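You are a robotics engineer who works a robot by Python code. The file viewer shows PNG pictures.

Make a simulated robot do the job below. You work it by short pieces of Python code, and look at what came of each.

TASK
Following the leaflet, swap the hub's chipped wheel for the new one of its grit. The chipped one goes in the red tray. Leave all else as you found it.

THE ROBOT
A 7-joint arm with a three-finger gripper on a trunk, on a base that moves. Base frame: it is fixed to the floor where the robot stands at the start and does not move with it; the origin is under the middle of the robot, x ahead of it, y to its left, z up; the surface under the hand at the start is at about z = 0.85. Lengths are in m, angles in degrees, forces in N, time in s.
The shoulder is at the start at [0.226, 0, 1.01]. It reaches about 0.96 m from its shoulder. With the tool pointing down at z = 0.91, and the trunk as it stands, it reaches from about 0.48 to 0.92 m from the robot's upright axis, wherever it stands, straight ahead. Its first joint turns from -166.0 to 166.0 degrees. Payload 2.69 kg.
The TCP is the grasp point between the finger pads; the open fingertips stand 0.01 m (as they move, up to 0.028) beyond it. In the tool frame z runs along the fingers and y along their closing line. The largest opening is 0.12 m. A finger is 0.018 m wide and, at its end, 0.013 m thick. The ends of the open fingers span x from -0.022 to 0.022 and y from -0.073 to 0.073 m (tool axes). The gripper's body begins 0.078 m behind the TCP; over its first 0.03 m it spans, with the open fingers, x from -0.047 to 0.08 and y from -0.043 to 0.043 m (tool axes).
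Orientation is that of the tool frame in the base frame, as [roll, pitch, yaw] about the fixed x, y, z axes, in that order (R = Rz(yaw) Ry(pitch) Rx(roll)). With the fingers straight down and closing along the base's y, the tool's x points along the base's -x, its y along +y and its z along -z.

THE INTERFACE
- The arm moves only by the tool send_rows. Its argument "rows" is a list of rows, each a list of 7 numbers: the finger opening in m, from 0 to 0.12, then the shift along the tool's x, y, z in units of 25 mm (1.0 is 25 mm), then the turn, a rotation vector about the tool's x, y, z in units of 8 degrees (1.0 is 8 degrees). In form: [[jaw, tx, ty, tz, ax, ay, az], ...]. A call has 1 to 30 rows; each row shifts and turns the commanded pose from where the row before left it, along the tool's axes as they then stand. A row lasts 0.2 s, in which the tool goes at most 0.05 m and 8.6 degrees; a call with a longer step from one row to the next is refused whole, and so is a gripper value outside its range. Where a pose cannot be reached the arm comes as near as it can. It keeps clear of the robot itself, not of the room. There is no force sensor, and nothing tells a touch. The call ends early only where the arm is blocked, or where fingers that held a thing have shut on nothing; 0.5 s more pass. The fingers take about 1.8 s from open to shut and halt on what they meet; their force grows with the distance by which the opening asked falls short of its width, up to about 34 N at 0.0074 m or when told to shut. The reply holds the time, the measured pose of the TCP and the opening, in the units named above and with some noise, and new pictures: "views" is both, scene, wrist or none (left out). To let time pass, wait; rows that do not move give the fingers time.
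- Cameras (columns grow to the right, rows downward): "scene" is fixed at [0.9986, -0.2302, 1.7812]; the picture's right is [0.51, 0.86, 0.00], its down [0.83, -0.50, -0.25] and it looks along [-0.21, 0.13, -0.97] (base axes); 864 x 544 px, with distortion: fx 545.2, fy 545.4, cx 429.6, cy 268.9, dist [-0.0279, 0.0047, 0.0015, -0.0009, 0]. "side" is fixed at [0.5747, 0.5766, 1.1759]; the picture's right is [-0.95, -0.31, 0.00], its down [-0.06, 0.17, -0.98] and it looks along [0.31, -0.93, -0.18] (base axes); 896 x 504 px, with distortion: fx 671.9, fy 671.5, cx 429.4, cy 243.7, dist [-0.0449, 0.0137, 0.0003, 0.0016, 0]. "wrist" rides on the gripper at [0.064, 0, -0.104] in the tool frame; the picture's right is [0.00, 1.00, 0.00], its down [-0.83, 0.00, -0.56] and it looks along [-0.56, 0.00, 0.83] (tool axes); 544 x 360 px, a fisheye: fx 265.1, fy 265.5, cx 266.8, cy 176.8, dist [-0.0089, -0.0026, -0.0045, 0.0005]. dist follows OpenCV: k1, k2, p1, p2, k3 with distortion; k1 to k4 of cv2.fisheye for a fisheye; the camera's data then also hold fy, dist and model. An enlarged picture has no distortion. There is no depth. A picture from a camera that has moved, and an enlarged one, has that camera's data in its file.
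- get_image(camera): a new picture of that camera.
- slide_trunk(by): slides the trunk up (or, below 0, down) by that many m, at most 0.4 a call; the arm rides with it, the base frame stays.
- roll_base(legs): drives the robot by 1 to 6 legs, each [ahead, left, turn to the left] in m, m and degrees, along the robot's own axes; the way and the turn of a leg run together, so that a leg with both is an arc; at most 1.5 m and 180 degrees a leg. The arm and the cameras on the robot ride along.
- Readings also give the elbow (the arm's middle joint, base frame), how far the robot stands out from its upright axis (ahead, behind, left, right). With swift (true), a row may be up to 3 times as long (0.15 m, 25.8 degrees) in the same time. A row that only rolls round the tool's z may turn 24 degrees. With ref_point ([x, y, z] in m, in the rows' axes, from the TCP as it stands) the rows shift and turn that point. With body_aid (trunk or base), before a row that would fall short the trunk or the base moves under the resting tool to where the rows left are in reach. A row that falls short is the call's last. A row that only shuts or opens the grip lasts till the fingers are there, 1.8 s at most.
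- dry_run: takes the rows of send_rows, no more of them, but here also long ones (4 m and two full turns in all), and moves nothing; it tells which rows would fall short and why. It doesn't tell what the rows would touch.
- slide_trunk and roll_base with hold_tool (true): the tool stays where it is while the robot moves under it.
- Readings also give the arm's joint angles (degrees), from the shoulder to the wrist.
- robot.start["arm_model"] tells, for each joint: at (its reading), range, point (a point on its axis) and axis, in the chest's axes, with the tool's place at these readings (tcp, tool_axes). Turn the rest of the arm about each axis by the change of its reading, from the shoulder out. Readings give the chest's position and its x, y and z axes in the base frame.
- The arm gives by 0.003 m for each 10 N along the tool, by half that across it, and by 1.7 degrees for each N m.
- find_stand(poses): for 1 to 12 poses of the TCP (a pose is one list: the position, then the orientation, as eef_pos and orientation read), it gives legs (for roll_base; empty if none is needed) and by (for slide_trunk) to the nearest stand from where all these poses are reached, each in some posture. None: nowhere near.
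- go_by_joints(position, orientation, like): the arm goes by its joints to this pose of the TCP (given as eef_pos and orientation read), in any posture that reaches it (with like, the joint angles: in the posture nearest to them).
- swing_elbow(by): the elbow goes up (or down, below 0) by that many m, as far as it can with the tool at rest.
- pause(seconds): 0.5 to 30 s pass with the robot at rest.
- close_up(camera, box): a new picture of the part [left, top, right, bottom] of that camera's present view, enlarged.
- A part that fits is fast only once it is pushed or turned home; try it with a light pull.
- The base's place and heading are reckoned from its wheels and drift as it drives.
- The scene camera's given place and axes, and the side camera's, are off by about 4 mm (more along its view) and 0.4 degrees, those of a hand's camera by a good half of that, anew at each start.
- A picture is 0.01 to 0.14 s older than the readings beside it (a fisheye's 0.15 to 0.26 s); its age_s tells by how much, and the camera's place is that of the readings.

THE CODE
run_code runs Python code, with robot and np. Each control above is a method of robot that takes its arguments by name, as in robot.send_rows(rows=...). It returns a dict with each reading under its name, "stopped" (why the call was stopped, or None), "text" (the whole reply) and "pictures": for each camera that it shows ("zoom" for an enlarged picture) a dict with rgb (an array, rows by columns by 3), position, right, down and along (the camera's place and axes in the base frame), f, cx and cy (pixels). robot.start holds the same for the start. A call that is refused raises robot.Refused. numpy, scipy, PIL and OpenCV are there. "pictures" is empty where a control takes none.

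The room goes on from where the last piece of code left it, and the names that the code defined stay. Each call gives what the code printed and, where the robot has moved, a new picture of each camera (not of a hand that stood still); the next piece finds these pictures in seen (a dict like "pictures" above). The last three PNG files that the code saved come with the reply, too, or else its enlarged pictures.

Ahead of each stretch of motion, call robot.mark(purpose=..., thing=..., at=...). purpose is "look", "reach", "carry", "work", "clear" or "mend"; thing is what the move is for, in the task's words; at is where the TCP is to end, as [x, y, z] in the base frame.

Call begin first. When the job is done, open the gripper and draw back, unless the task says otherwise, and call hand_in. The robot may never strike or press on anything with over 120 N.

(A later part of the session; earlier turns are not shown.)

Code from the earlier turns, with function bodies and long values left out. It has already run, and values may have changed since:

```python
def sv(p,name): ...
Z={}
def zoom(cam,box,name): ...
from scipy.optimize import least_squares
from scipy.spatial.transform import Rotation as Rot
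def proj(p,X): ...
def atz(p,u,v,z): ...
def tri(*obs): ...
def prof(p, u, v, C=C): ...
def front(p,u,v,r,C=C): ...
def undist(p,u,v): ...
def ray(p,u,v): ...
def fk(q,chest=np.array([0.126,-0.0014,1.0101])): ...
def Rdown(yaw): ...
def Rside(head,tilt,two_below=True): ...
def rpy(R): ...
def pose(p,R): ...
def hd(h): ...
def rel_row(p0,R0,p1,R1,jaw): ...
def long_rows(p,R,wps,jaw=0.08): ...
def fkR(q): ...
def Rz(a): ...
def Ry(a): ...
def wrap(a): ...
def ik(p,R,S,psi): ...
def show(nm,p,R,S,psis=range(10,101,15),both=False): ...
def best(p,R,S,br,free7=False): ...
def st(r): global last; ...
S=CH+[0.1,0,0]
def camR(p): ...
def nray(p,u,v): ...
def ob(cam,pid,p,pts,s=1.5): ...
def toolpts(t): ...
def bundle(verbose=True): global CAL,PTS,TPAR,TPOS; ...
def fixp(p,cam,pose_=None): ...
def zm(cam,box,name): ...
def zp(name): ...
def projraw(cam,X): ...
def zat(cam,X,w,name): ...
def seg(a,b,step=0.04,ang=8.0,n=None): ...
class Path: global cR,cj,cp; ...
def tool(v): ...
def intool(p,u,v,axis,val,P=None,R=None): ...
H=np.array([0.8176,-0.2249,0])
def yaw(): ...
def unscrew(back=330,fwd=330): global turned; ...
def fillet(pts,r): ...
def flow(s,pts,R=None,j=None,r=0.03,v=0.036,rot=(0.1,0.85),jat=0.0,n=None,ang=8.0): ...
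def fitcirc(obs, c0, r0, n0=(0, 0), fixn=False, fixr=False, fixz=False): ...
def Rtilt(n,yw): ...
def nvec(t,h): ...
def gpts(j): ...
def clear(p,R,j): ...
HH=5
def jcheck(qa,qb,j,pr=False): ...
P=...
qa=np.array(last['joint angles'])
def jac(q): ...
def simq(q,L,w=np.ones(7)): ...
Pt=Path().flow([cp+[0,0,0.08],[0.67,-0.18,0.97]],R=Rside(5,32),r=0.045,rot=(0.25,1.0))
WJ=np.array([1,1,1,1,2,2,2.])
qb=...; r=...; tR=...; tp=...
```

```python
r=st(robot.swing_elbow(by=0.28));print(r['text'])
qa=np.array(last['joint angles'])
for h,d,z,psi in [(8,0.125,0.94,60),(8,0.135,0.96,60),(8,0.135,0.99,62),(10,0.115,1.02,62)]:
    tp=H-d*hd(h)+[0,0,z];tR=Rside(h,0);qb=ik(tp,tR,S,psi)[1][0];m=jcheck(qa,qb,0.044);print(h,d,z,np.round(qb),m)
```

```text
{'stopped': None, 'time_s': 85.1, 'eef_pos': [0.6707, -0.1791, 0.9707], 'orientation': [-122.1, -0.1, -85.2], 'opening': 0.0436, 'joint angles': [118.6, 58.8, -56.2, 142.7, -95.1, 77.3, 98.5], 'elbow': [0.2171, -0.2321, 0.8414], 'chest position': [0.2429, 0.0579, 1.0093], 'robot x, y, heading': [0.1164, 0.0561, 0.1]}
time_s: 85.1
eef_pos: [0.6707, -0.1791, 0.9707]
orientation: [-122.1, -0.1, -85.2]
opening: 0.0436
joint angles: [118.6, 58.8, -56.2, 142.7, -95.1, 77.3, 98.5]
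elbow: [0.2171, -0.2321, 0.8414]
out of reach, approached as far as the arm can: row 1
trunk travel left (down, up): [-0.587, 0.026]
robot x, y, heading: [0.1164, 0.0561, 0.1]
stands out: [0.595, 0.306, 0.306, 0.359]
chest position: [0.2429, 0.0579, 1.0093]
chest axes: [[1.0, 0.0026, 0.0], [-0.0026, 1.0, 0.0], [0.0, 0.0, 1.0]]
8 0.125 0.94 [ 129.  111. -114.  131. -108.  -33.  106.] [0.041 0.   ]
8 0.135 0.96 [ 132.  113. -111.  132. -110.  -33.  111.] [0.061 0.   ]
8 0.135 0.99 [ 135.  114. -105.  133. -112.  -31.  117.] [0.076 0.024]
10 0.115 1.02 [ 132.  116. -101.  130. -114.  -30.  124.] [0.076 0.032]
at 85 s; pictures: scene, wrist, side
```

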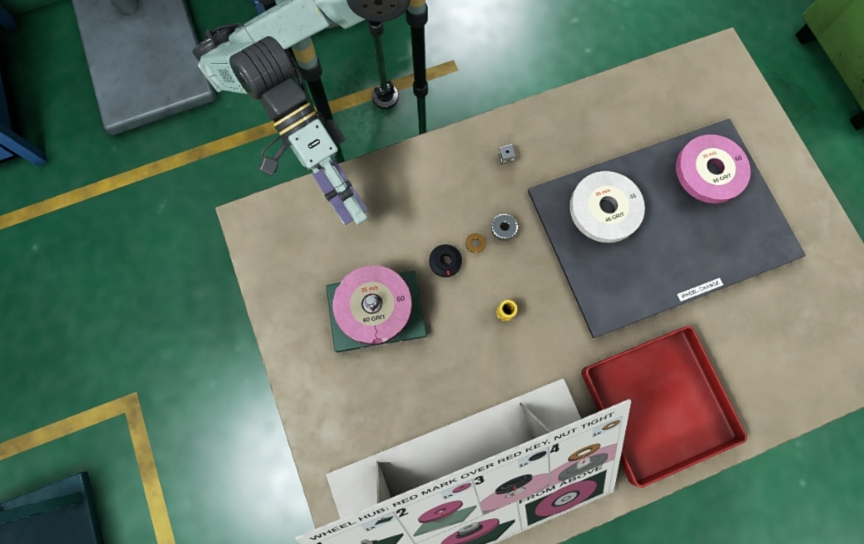

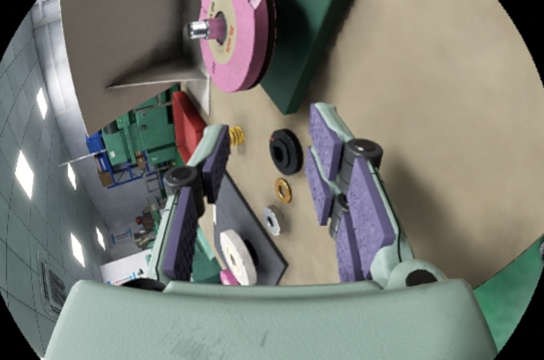

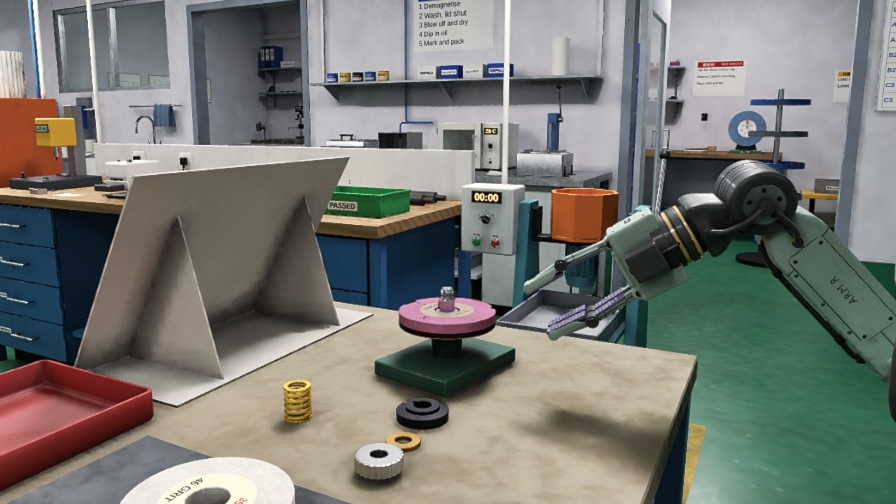

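```python
for dp in ([-0.01,0,0],[-0.03,0,0]):
    P=Path().to(dp=dp,n=2);P.dry();print(np.round(simq(qa,P.L,WJ)[-1][0]))
for h in (15,25,35,45,60):
    for d,z in ((0.106,0.921),(0.065,0.92),(0.065,0.985)):
        t_=H-d*hd(h)+[0,0,z];print(h,d,z,np.round(ik(t_,Rside(h,0),S,45)[1][0]),np.round(ik(t_,Rside(h,0),S,60)[1][0]))
```

```text
2 rows: every row is in reach
[120.  58. -56. 143. -93.  78.  97.]
2 rows: every row is in reach
[124.  57. -55. 144. -90.  79.  95.]
15 0.106 0.921 [ 114.  120. -127.  122. -108.  -49.  111.] [ 122.  109. -117.  122. -121.  -37.  119.]
15 0.065 0.92 [ 108.  120. -127.  121. -102.  -48.  107.] [ 116.  109. -117.  121. -113.  -35.  112.]
15 0.065 0.985 [ 113.  126. -119.  123. -102.  -46.  115.] [ 119.  114. -109.  123. -114.  -33.  121.]
25 0.106 0.921 [ 110.  118. -128.  111. -124.  -57.  126.] [ 117.  107. -117.  111. -138.  -47.  136.]
25 0.065 0.92 [ 105.  117. -129.  111. -118.  -54.  122.] [ 112.  107. -117.  111. -133.  -44.  132.]
25 0.065 0.985 [ 109.  124. -122.  113. -118.  -53.  129.] [ 115.  113. -111.  113. -133.  -43.  139.]
35 0.106 0.921 [ 104.  114. -130.   98. -134.  -67.  136.] [ 111.  105. -118.   98. -148.  -59.  146.]
35 0.065 0.92 [ 100.  115. -130.  100. -130.  -63.  134.] [ 107.  105. -118.  100. -145.  -55.  143.]
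35 0.065 0.985 [ 103.  121. -125.  101. -129.  -63.  140.] [ 109.  111. -112.  101. -143.  -55.  149.]
45 0.106 0.921 [  97.  111. -132.   84. -141.  -78.  143.] [ 103.  103. -119.   84. -154.  -73.  152.]
45 0.065 0.92 [  94.  112. -131.   88. -138.  -74.  141.] [ 100.  103. -119.   88. -152.  -68.  150.]
45 0.065 0.985 [  96.  118. -127.   89. -136.  -74.  147.] [ 102.  109. -114.   89. -150.  -68.  156.]
60 0.106 0.921 [  83.  103. -134.   60. -147.  -98.  152.] [  88.   97. -120.   60. -159.  -95.  159.]
60 0.065 0.92 [  83.  106. -133.   67. -145.  -92.  150.] [  88.   99. -120.   67. -158.  -88.  157.]
60 0.065 0.985 [  85.  112. -131.   69. -143.  -93.  154.] [  90.  104. -117.   69. -155.  -88.  162.]
at 85 s; pictures: scene, wrist, side
```

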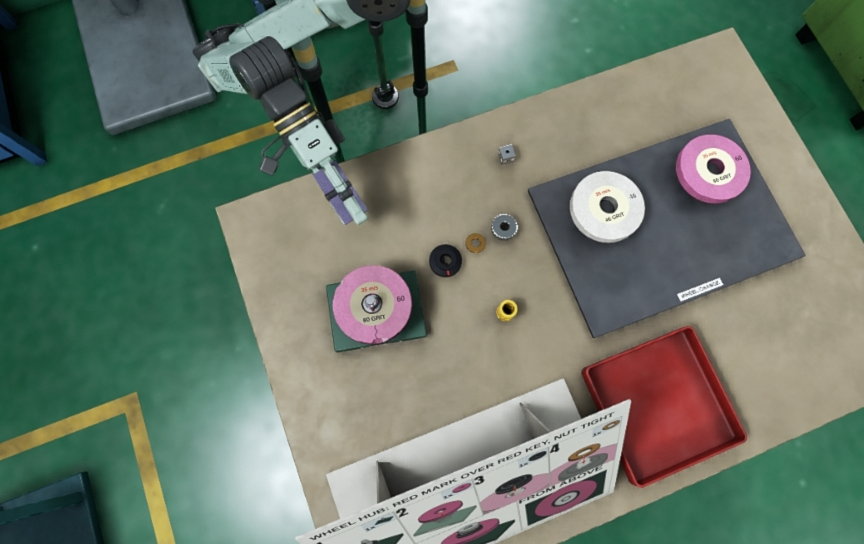

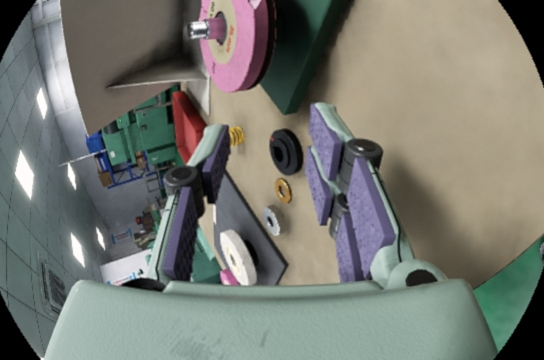

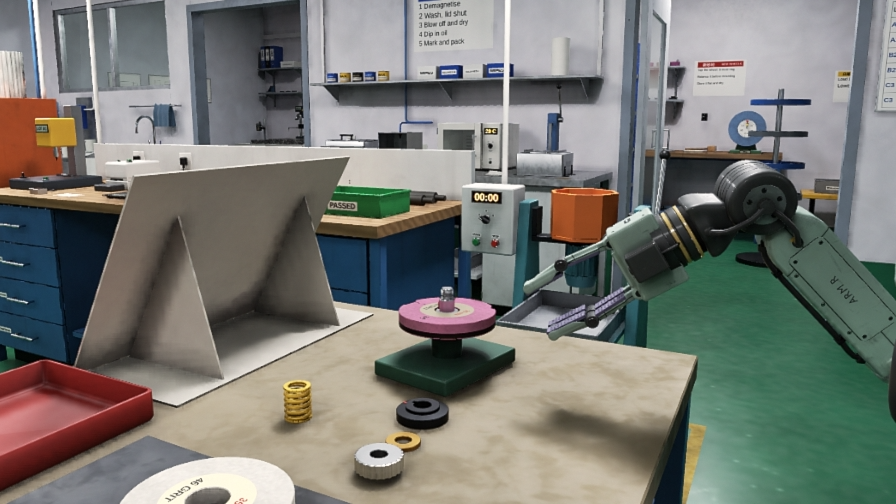

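```python
HH=35;done=False
robot.mark(purpose='reach',thing='chipped wheel',at=[float(x) for x in H-0.065*hd(HH)+[0,0,0.920]])
for h,d,z,psi in [(35,0.135,0.96,54),(35,0.15,0.97,54),(35,0.135,0.99,54),(35,0.15,1.0,54),(35,0.135,1.02,54),(38,0.135,1.04,54)]:
    tp=H-d*hd(h)+[0,0,z];tR=Rside(h,0);qb=ik(tp,tR,S,psi)[1][0];m=jcheck(qa,qb,0.044);print(h,d,z,np.round(qb),m)
    if m.min()<0.025: continue
    try:
        r=st(robot.go_by_joints(position=[float(x) for x in tp],orientation=[float(x) for x in rpy(tR)],like=[float(x) for x in qb]))
        cp,cR=tp.copy(),tR.copy();done=True;break
    except robot.Refused as e: print(e)
```

```text
35 0.135 0.96 [ 112.  112. -120.   98. -143.  -65.  146.] [0.054 0.005]
35 0.15 0.97 [ 114.  113. -119.   97. -144.  -67.  148.] [0.063 0.007]
35 0.135 0.99 [ 113.  115. -117.   98. -142.  -66.  149.] [0.076 0.012]
35 0.15 1.0 [ 115.  115. -117.   97. -143.  -68.  151.] [0.076 0.016]
35 0.135 1.02 [ 114.  117. -115.   98. -142.  -66.  152.] [0.076 0.02 ]
38 0.135 1.04 [ 112.  118. -114.   94. -143.  -70.  155.] [0.076 0.026]
it found no way there; nothing moved
at 85 s; pictures: scene, wrist, side
```

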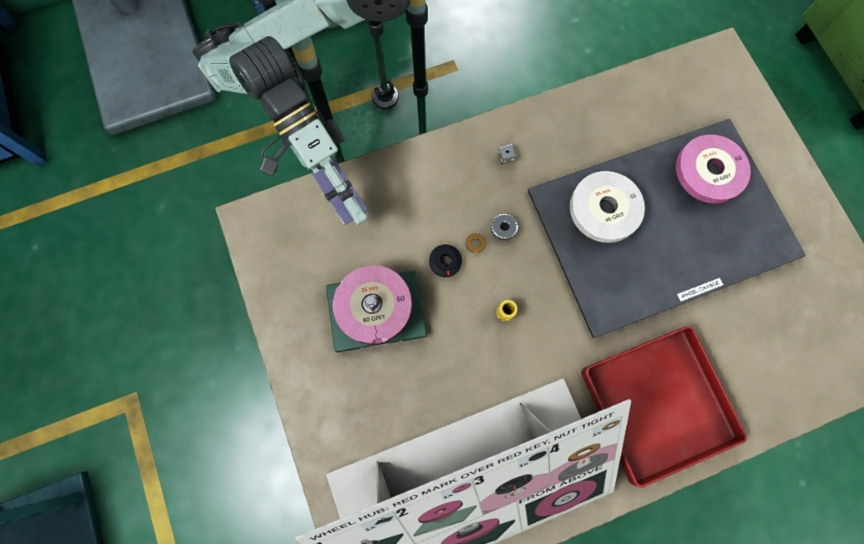

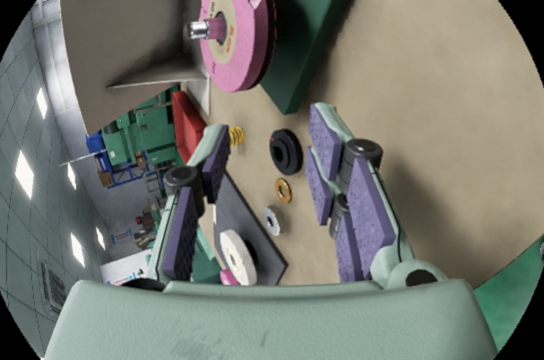

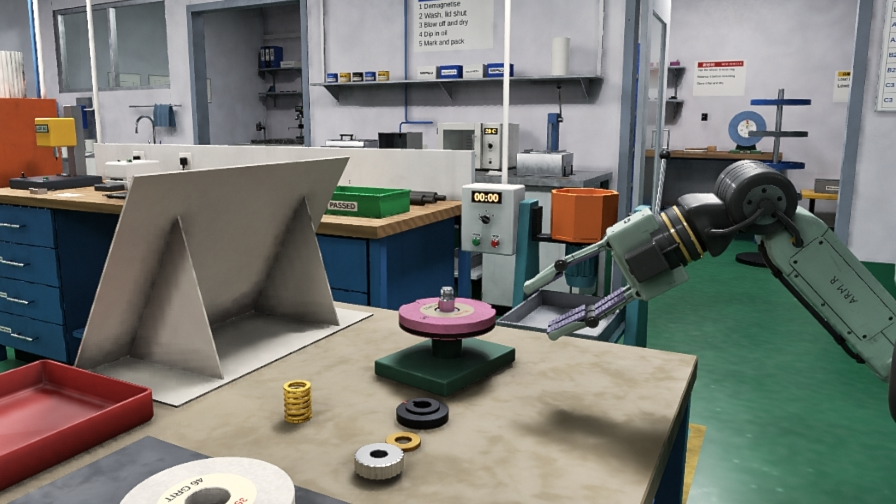

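```python
for dp in ([-0.06,0,0],[-0.1,-0.02,0],[-0.15,-0.05,0],[-0.2,-0.1,0]):
    P=Path().to(dp=dp,n=10);P.dry();print([np.round(o[0][:4]).astype(int).tolist() for o in simq(qa,P.L,WJ)])
for h in (-5,5,20,35):
    P=Path().to(H-0.125*hd(h)+[0,0,0.93],R=Rside(h,0),n=8).to(H-0.065*hd(h)+[0,0,0.92],n=2).to(dp=[0,0,0.07],n=2);P.dry();o=simq(qa,P.L,WJ);print([(np.round(o[i][0]).astype(int).tolist(),np.round(o[i][1],2)) for i in (7,9,11)])
```

```text
10 rows: every row is in reach
[[120, 58, -56, 143], [121, 58, -56, 143], [122, 58, -55, 144], [123, 57, -55, 144], [124, 57, -55, 144], [125, 57, -54, 145], [126, 56, -54, 145], [127, 56, -54, 145], [128, 55, -53, 146], [129, 55, -53, 146]]
10 rows: every row is in reach
[[120, 58, -56, 143], [122, 57, -55, 143], [124, 57, -55, 144], [125, 56, -54, 144], [127, 56, -54, 144], [129, 55, -53, 144], [130, 54, -53, 144], [132, 54, -52, 144], [133, 53, -51, 144], [135, 53, -51, 144]]
10 rows: every row is in reach
[[121, 58, -55, 143], [124, 57, -55, 143], [126, 56, -54, 143], [128, 55, -53, 143], [131, 54, -52, 143], [133, 53, -51, 142], [135, 53, -51, 142], [137, 52, -50, 141], [139, 52, -49, 140], [141, 51, -48, 139]]
10 rows: would fall short: row 10 (row 10: the arm would meet the robot's body; short by 0.023 m and 0.0 degrees; the last pose is in reach with the trunk moved by -0.05 m; with body_aid the robot looks for a place from which the rows are in reach)
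[[122, 57, -55, 142], [125, 56, -54, 142], [128, 55, -53, 141], [131, 54, -52, 140], [134, 53, -51, 139], [136, 53, -50, 137], [138, 52, -49, 136], [140, 52, -48, 134], [142, 52, -47, 131], [143, 52, -46, 129]]
12 rows: every row is in reach
[([146, 14, -85, 144, -113, 62, 65], array([ 0.29, -0.02,  0.66])), ([125, 15, -74, 138, -122, 56, 68], array([ 0.31, -0.05,  0.67])), ([108, 27, -57, 140, -124, 58, 85], array([ 0.32, -0.12,  0.7 ]))]
12 rows: every row is in reach
[([128, 19, -64, 134, -96, 65, 57], array([ 0.29, -0.06,  0.68])), ([116, 20, -62, 130, -104, 59, 59], array([ 0.31, -0.08,  0.68])), ([107, 31, -53, 132, -105, 58, 72], array([ 0.31, -0.15,  0.71]))]
12 rows: every row is in reach
[([111, 28, -46, 117, -78, 74, 46], array([ 0.3 , -0.13,  0.7 ])), ([104, 28, -48, 116, -84, 68, 46], array([ 0.32, -0.13,  0.7 ])), ([100, 36, -44, 118, -83, 66, 56], array([ 0.33, -0.18,  0.74]))]
12 rows: every row is in reach
[([97, 38, -37, 97, -66, 86, 36], array([ 0.33, -0.19,  0.74])), ([93, 36, -39, 100, -70, 80, 36], array([ 0.35, -0.17,  0.73])), ([91, 43, -36, 101, -68, 78, 44], array([ 0.36, -0.21,  0.77]))]
at 85 s; pictures: scene, wrist, side
```

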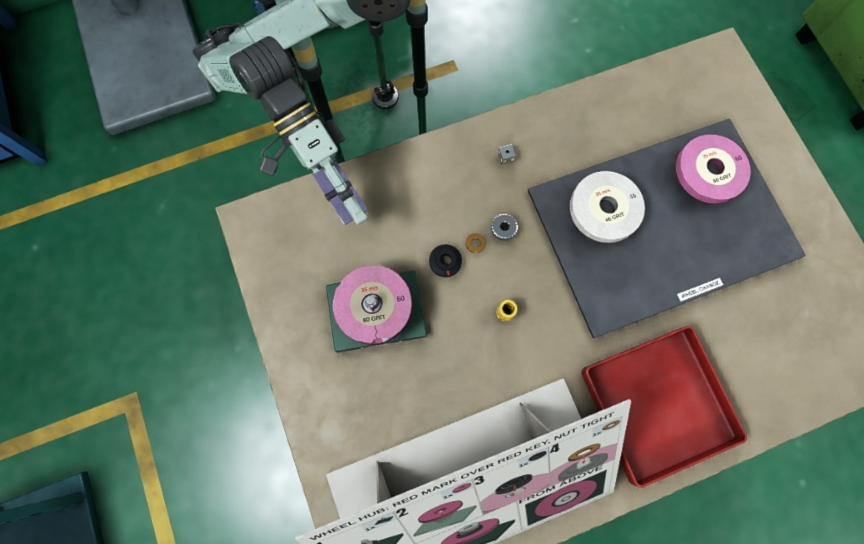

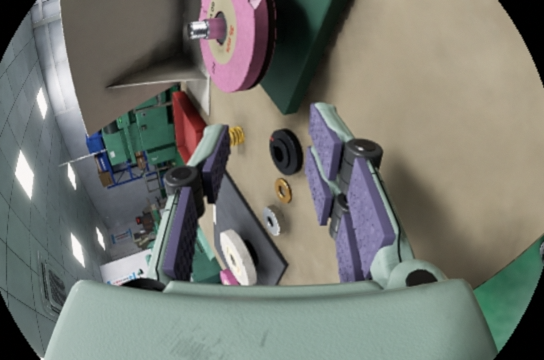

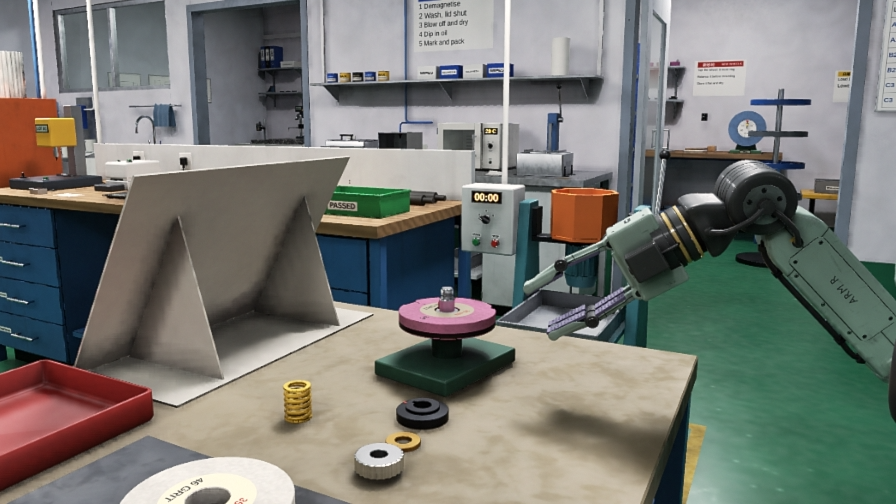

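```python
HH=5
robot.mark(purpose='reach',thing='chipped wheel',at=[float(x) for x in H-0.065*hd(HH)+[0,0,0.920]])
zm('side',[520,160,800,360],'s_pre');zm('scene',[240,90,400,240],'c_pre');zm('wrist',[150,0,390,240],'w_pre')
r=st(robot.roll_base(legs=[[0.0,0.0986,-25]],hold_tool=True));print(r['text'])
zm('side',[520,160,800,360],'s_post');zm('scene',[240,90,400,240],'c_post');zm('wrist',[150,0,390,240],'w_post')
```

```text
{'stopped': None, 'time_s': 89.4, 'eef_pos': [0.6655, -0.1863, 0.9713], 'orientation': [-122.1, -0.1, -85.9], 'opening': 0.0436, 'joint angles': [97.1, 63.6, -59.6, 142.8, -93.3, 71.8, 99.0], 'elbow': [0.1867, -0.2386, 0.8648], 'chest position': [0.2515, 0.0979, 1.011], 'robot x, y, heading': [0.1335, 0.1526, -25.4]}
time_s: 89.4
eef_pos: [0.6655, -0.1863, 0.9713]
orientation: [-122.1, -0.1, -85.9]
opening: 0.0436
joint angles: [97.1, 63.6, -59.6, 142.8, -93.3, 71.8, 99.0]
elbow: [0.1867, -0.2386, 0.8648]
trunk travel left (down, up): [-0.587, 0.026]
robot x, y, heading: [0.1335, 0.1526, -25.4]
stands out: [0.663, 0.306, 0.306, 0.407]
chest position: [0.2515, 0.0979, 1.011]
chest axes: [[0.9022, -0.4312, 0.0], [0.4312, 0.9022, 0.0002], [-0.0001, -0.0002, 1.0]]
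at 89 s; pictures: scene, wrist, side, s_post.png, c_post.png, w_post.png
```

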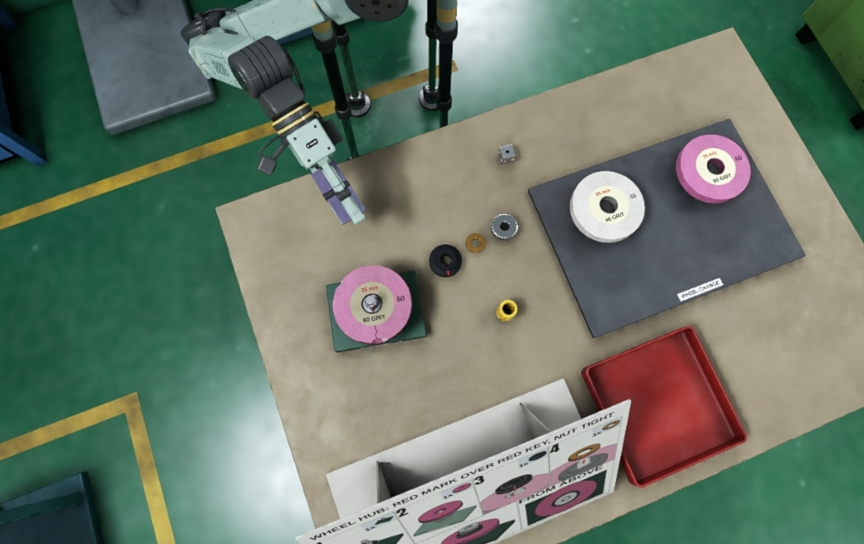

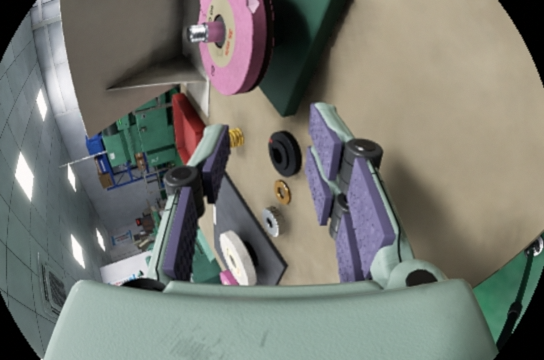

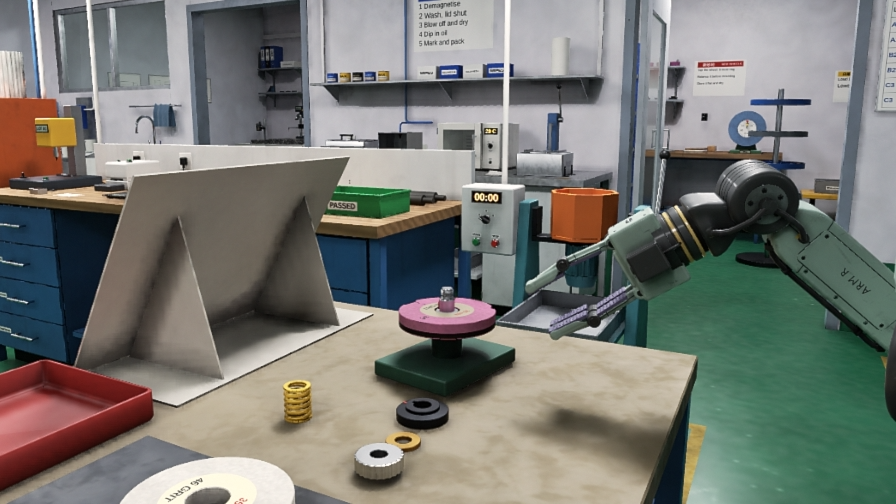

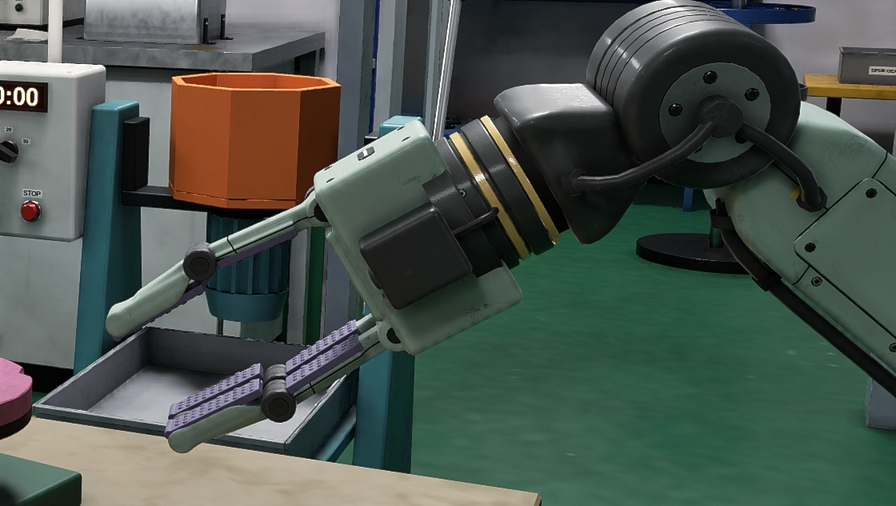

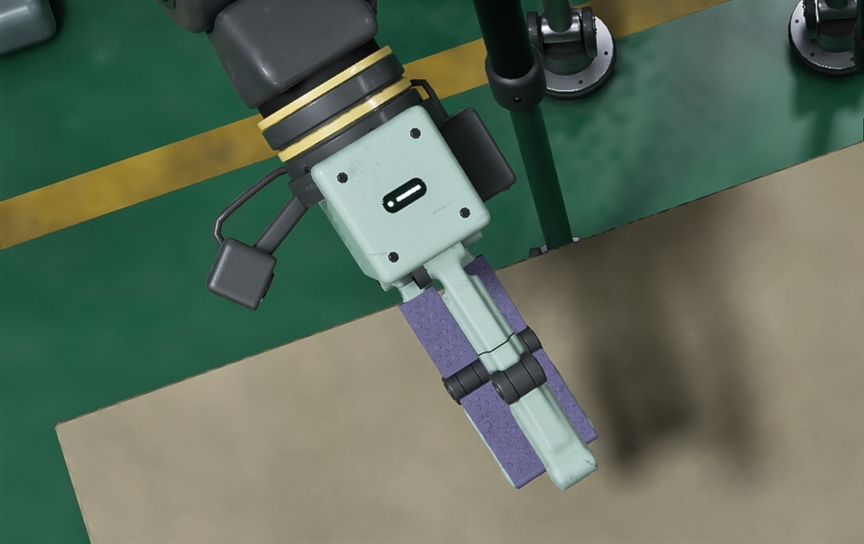

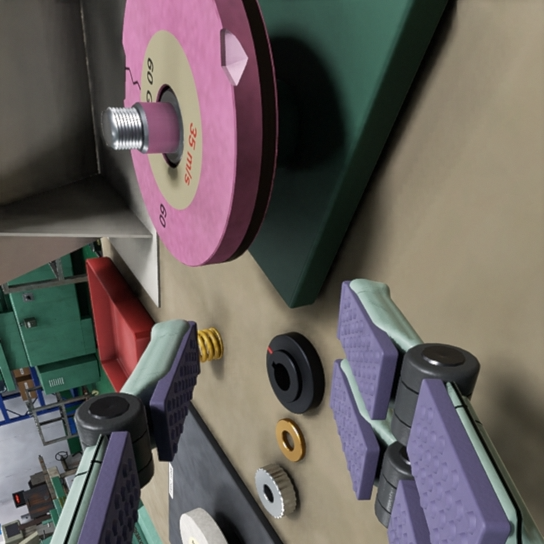

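```python
QO=np.array([25.5,0,0,0,0,0,0]);S=np.array([0.3417,0.0548,1.0105]);CH=S-[0.1,0,0]
def qnow(): return np.array(last['joint angles'])+QO
qa=qnow();print(fk(qa,CH)[0]);done=False
for h,d,z,psi in [(5,0.15,0.99,65),(5,0.135,1.01,65),(8,0.115,1.02,62),(10,0.09,1.04,62)]:
    tp=H-d*hd(h)+[0,0,z];tR=Rside(h,0);qb=ik(tp,tR,S,psi)[1][0];m=jcheck(qa,qb,0.044);print(h,d,z,np.round(qb-QO),m)
    if m.min()<0.025: continue
    try:
        r=st(robot.go_by_joints(position=[float(x) for x in tp],orientation=[float(x) for x in rpy(tR)],like=[float(x) for x in qb-QO]))
        cp,cR=tp.copy(),tR.copy();done=True;break
    except robot.Refused as e: print(e)
if done:
    p=zat('side',tool([0,0,-0.06])[0],260,'s1');c1=zat('scene',tool([0,0,-0.06])[0],220,'c1');w1=zm('wrist',[150,0,390,240],'w1')
```

```text
[ 0.6652 -0.1867  0.9708]
5 0.15 0.99 [ 114.  112. -103.  137. -108.  -27.  112.] [0.076 0.025]
it found no way there; nothing moved
5 0.135 1.01 [ 112.  113. -100.  137. -104.  -25.  111.] [0.076 0.031]
it found no way there; nothing moved
8 0.115 1.02 [ 107.  116. -100.  133. -106.  -28.  117.] [0.076 0.03 ]
it found no way there; nothing moved
10 0.09 1.04 [ 104.  117.  -98.  129. -108.  -27.  122.] [0.076 0.032]
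it found no way there; nothing moved
at 89 s; pictures: scene, wrist, side
```

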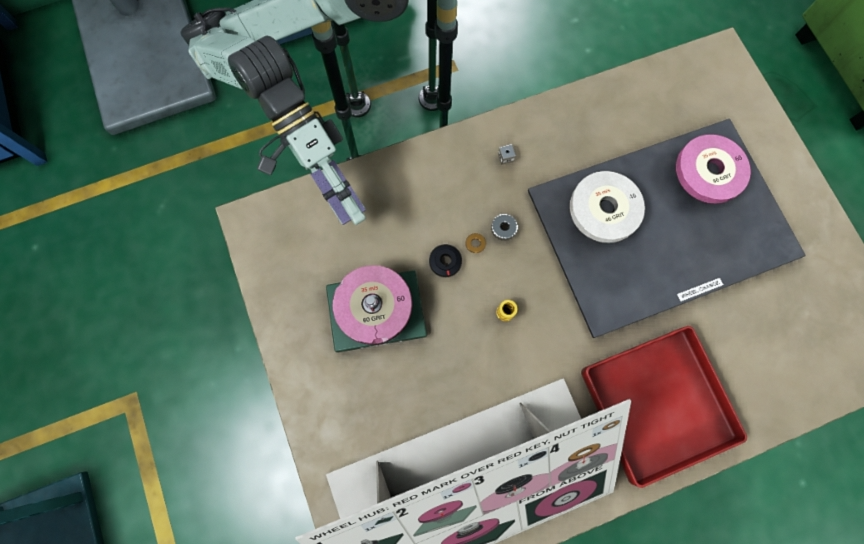

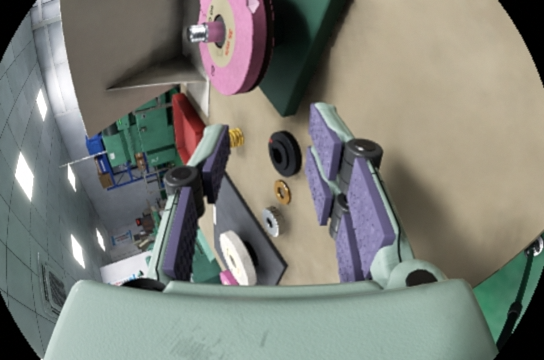

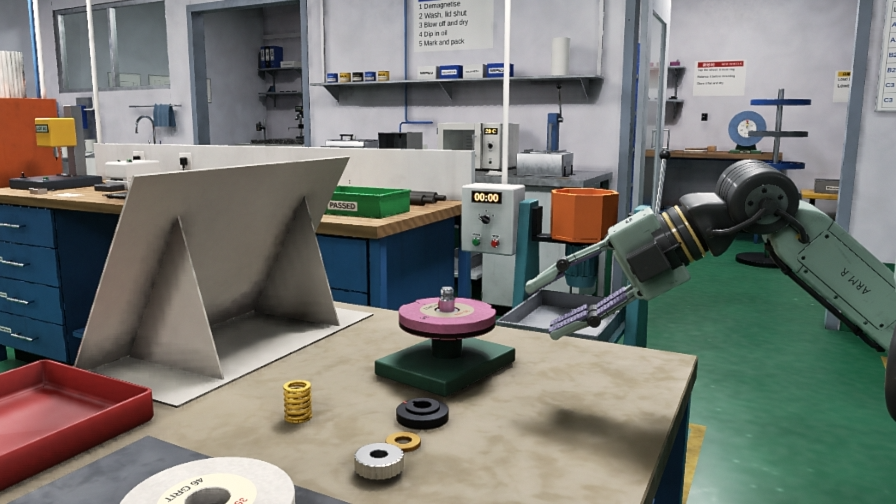

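```python
cp=np.array(last['eef_pos']);cR=Rot.from_euler('xyz',last['orientation'],degrees=True).as_matrix()
HH=10
P=Path().flow([H-0.16*hd(HH)+[0,0,0.985]],R=Rside(12,32),rot=(0,1),n=4);o=simq(qnow(),P.L,WJ);print(o[-1])
P.go()
qa=qnow()
for h,d,z,psi in [(10,0.14,0.96,62),(10,0.15,0.98,62),(10,0.135,1.0,62),(10,0.115,1.02,62)]:
    tp=H-d*hd(h)+[0,0,z];tR=Rside(h,0);qb=ik(tp,tR,S,psi)[1][0];m=jcheck(qa,qb,0.044);print(h,d,z,np.round(qb-QO),m)
    if m.min()<0.025: continue
    try:
        r=st(robot.go_by_joints(position=[float(x) for x in tp],orientation=[float(x) for x in rpy(tR)],like=[float(x) for x in qb-QO]))
        cp,cR=tp.copy(),tR.copy();done=True;break
    except robot.Refused as e: print(e)
if done:
    p=zat('side',tool([0,0,-0.06])[0],260,'s1');c1=zat('scene',tool([0,0,-0.06])[0],220,'c1');w1=zm('wrist',[150,0,390,240],'w1')
```

```text
(array([119.791 ,  62.9475, -54.7093, 127.2488, -81.0429,  76.442 ,
        78.907 ]), array([ 0.2029, -0.2458,  0.8649]))
{'stopped': None, 'time_s': 90.6, 'eef_pos': [0.6594, -0.2523, 0.9842], 'orientation': [-122.2, -0.1, -77.9], 'opening': 0.0436, 'joint angles': [95.2, 64.3, -55.9, 127.1, -80.1, 75.1, 78.6], 'elbow': [0.1962, -0.2468, 0.8698], 'chest position': [0.2516, 0.098, 1.011], 'robot x, y, heading': [0.1336, 0.1526, -25.4]}
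   cmd [ 0.66   -0.2527  0.985 ] err mm [-0.6  0.4 -0.8] deg [-0.1  0.2  0.1]
10 0.14 0.96 [ 107.  111. -110.  131. -118.  -33.  118.] [0.061 0.009]
10 0.15 0.98 [ 110.  113. -107.  131. -120.  -33.  123.] [0.081 0.032]
it found no way there; nothing moved
10 0.135 1.0 [ 109.  115. -104.  131. -117.  -32.  123.] [0.09  0.042]
it found no way there; nothing moved
10 0.115 1.02 [ 107.  116. -101.  131. -113.  -30.  123.] [0.09  0.045]
it found no way there; nothing moved
at 91 s; pictures: scene, wrist, side
```

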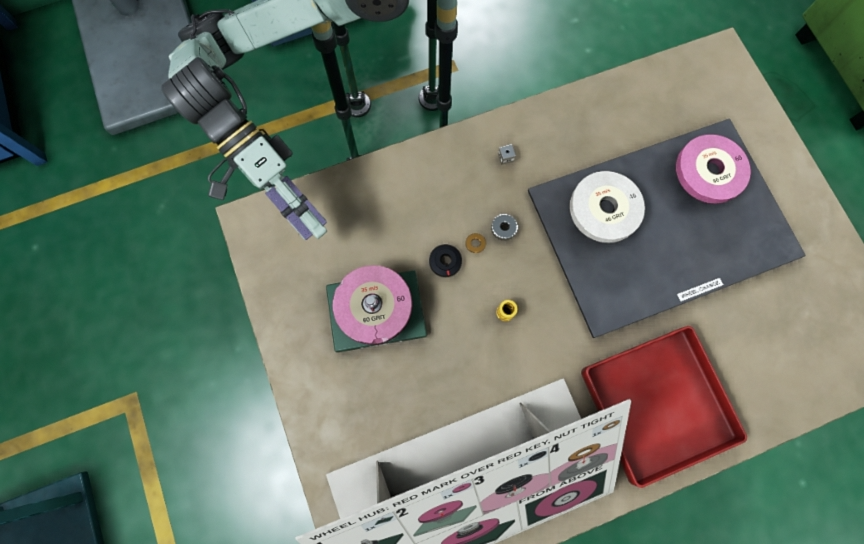

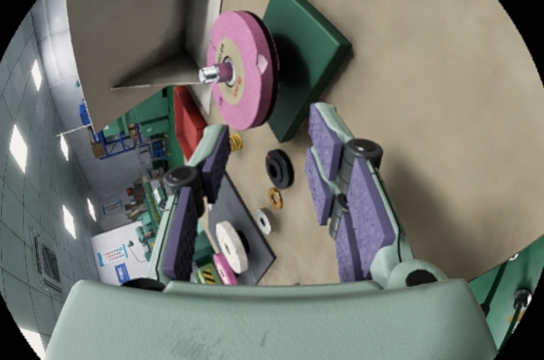

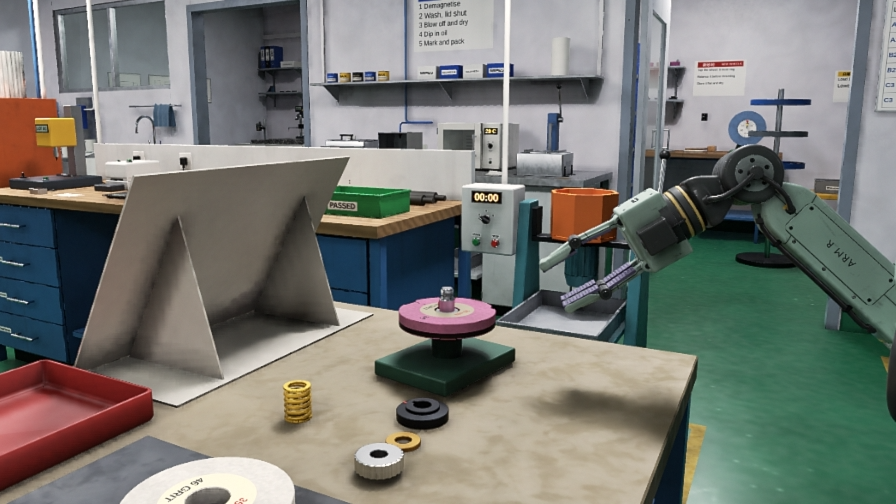

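```python
for h,d,z,psi in [(10,0.15,0.98,75),(25,0.15,0.99,65),(35,0.15,1.0,58),(35,0.15,1.03,58),(35,0.15,1.06,60),(20,0.1,1.08,70)]:
    tp=H-d*hd(h)+[0,0,z];tR=Rside(h,0);qb=ik(tp,tR,S,psi)[1][0];m=jcheck(qa,qb,0.044);print(h,d,z,np.round(qb-QO),m,rpy(tR))
    if m.min()<0.025: continue
    try:
        r=st(robot.go_by_joints(position=[float(x) for x in tp],orientation=[float(x) for x in rpy(tR)],like=[float(x) for x in qb-QO]))
        cp,cR=tp.copy(),tR.copy();done=True;break
    except robot.Refused as e: print(e)
if done:
    p=zat('side',tool([0,0,-0.06])[0],260,'s1');c1=zat('scene',tool([0,0,-0.06])[0],220,'c1');w1=zm('wrist',[150,0,390,240],'w1')
```

```text
10 0.15 0.98 [ 113.  102. -101.  131. -139.  -24.  138.] [0.081 0.049] [-90.   0. -80.]
{'stopped': None, 'time_s': 93.4, 'eef_pos': [0.6697, -0.2522, 0.9802], 'orientation': [-90.3, 0.1, -80.1], 'opening': 0.0436, 'joint angles': [112.3, 104.8, -102.1, 131.4, -133.0, -25.9, 133.4], 'elbow': [0.1052, -0.2046, 1.0982], 'chest position': [0.2515, 0.0981, 1.011], 'robot x, y, heading': [0.1336, 0.1526, -25.4]}
at 93 s; pictures: scene, wrist, side, s1.png, c1.png, w1.png
```

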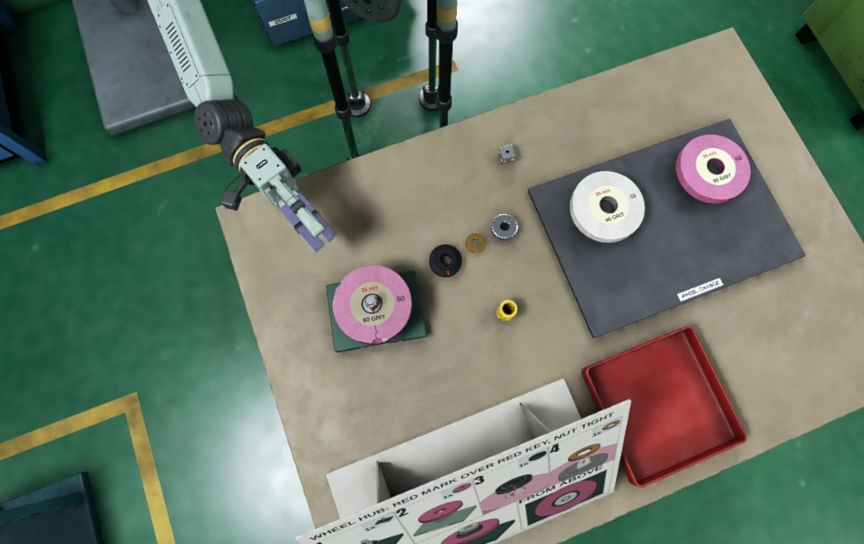

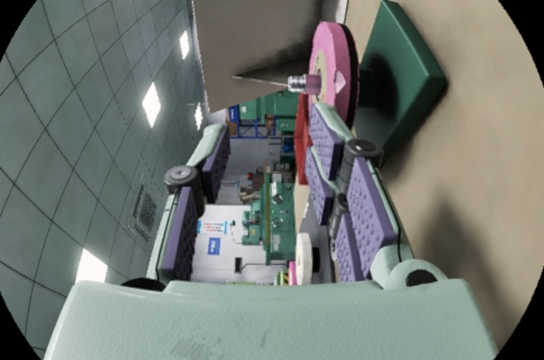

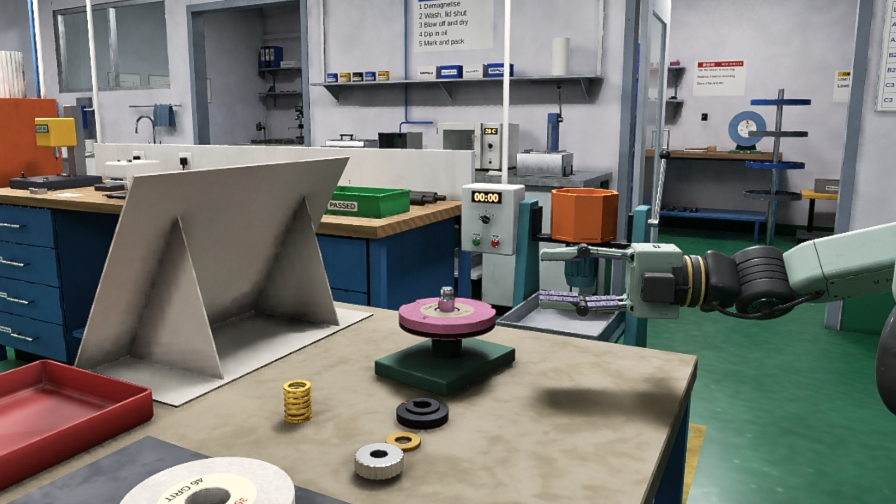

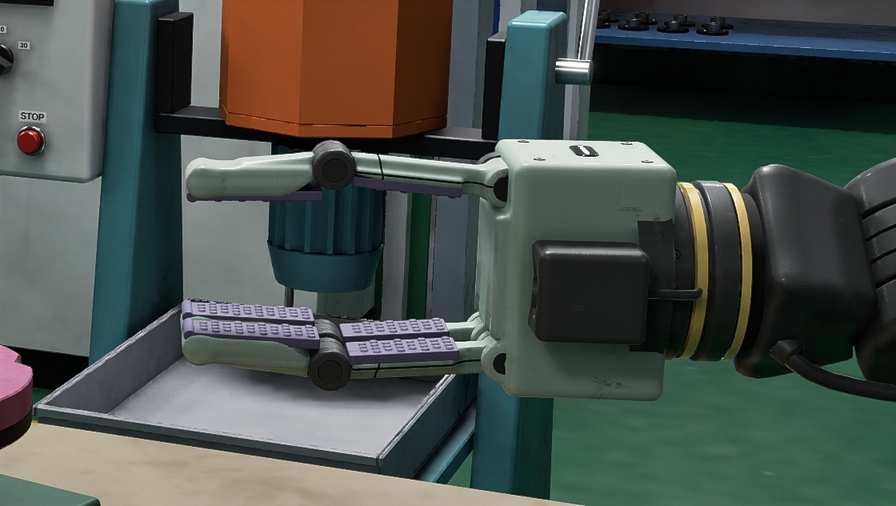

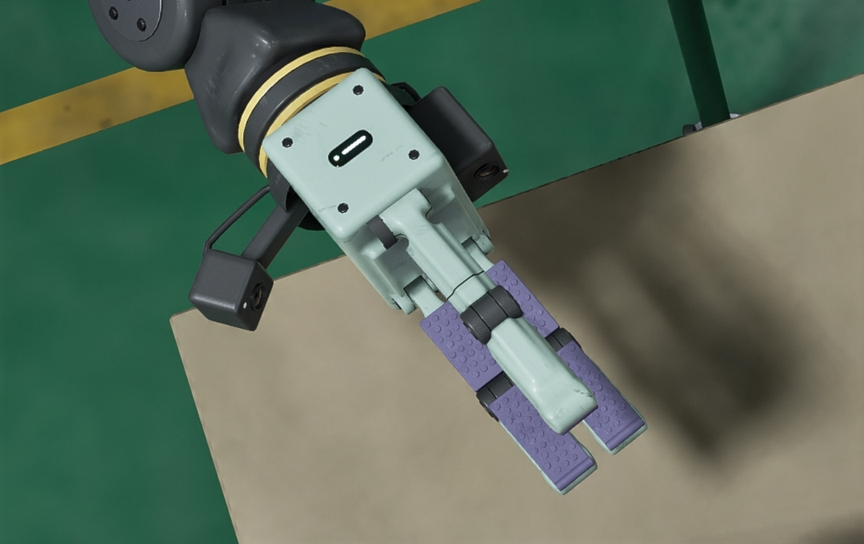

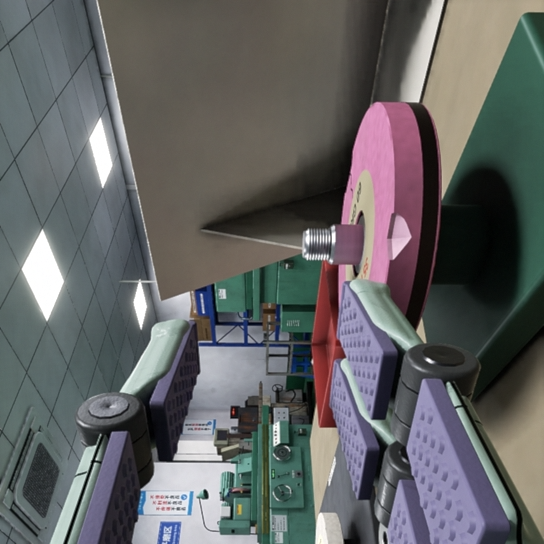

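```python
SP=np.array([0.8176,-0.225,0.9589])
def locate(fixed,wrist=(),st_=0.25):
    tp_=toolpts(TPAR)
    def f(x):
        P=cp+x[:3];R=Rot.from_rotvec(x[3:]).as_matrix()@cR;out=[]
        for p,d in fixed:
            for k,uv in d.items(): out.append((proj(p,P+R@np.array(tp_[k] if isinstance(k,str) else k))[0]-uv)/1.2)
        for name,L in wrist:
            p=fixp(Z[name],'wrist',(P,R))
            for X,uv in L: out.append((proj(p,X)[0]-uv)/1.5)
        return np.r_[np.concatenate(out),x[3:5]/np.radians(st_),x[5]/np.radians(1.0)]
    so=least_squares(f,np.zeros(6),x_scale=.001);print('dpos mm',so.x[:3]*1000,'drot',np.degrees(so.x[3:]),'res',np.round(so.fun,1))
    return so.x
x=locate([(c1,{'T_m2':(288,142),'T_m1':(358,90),'T_m4':(343,208),'T_m3':(414,154)}),(p,{'T_m3':(539,159),'T_m1':(647,161),'T_m4':(523,143),'T_m2':(627,145)})],[('w1',[(SP,(304,244))])])
```

```text
dpos mm [ 2.1152  4.9784 -1.1751] drot [ 0.1254 -0.1701 -0.2528] res [ 0.1  0.4  0.7  0.2 -0.   0.   0.   0.8  0.2 -0.2  0.1  0.8  0.7 -1.3
  0.3 -0.5 -0.8 -0.4  0.5 -0.7 -0.3]
at 93 s; pictures: none, as the robot has not moved
```

```python
OFF=np.array([0.0021,0.005,-0.001]);YOFF=-0.2
cp=cp+OFF;cR=Rz(YOFF)@cR;S=S+OFF;CH=CH+OFF
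def simp(P,idx=None,w=WJ):
    o=simq(qnow(),P.L,w)
    for i in (idx or range(0,len(o),3)): print(i,np.round(P.L[1:][i][0],3),np.round(o[i][0]-QO).astype(int),np.round(o[i][1],2))
    return o
P=Path().flow([H-0.135*hd(HH)+[0,0,0.925],H-0.104*hd(HH)+[0,0,0.9205]],R=Rside(HH,0),r=0.03,n=7).to(n=2)
o=simp(P,[3,-1]);print([tuple(map(float,clear(*l))) for l in P.L])
if P.dry() and o[-1][1][2]>0.98: P.go()
p=zat('side',tool([0,0,-0.01])[0],260,'s1');c1=zat('scene',tool([0,0,-0.01])[0],260,'c1');w1=zm('wrist',[170,0,370,200],'w1')
```

```text
3 [ 0.69  -0.247  0.932] [ 108   97 -107  129 -136  -23  128] [ 0.12 -0.22  1.05]
-1 [ 0.715 -0.243  0.92 ] [ 104   93 -107  128 -136  -19  127] [ 0.14 -0.24  1.02]
[(0.08, 0.056), (0.075, 0.054), (0.061, 0.051), (0.046, 0.046), (0.032, 0.037), (0.024, 0.025), (0.022, 0.018), (0.021, 0.016), (0.021, 0.016), (0.021, 0.016)]
9 rows: every row is in reach
{'stopped': None, 'time_s': 95.2, 'eef_pos': [0.7115, -0.2488, 0.9223], 'orientation': [-90.1, 0.0, -80.0], 'opening': 0.0436, 'joint angles': [104.4, 94.2, -107.0, 127.8, -134.4, -19.6, 125.5], 'elbow': [0.1361, -0.2439, 1.0234], 'chest position': [0.2515, 0.0981, 1.0106], 'robot x, y, heading': [0.1336, 0.1526, -25.4]}
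   cmd [ 0.7152 -0.243   0.9205] err mm [-3.7 -5.8  1.8] deg [-0.   0.1  0. ]
at 95 s; pictures: scene, wrist, side, s1.png, c1.png, w1.png
```

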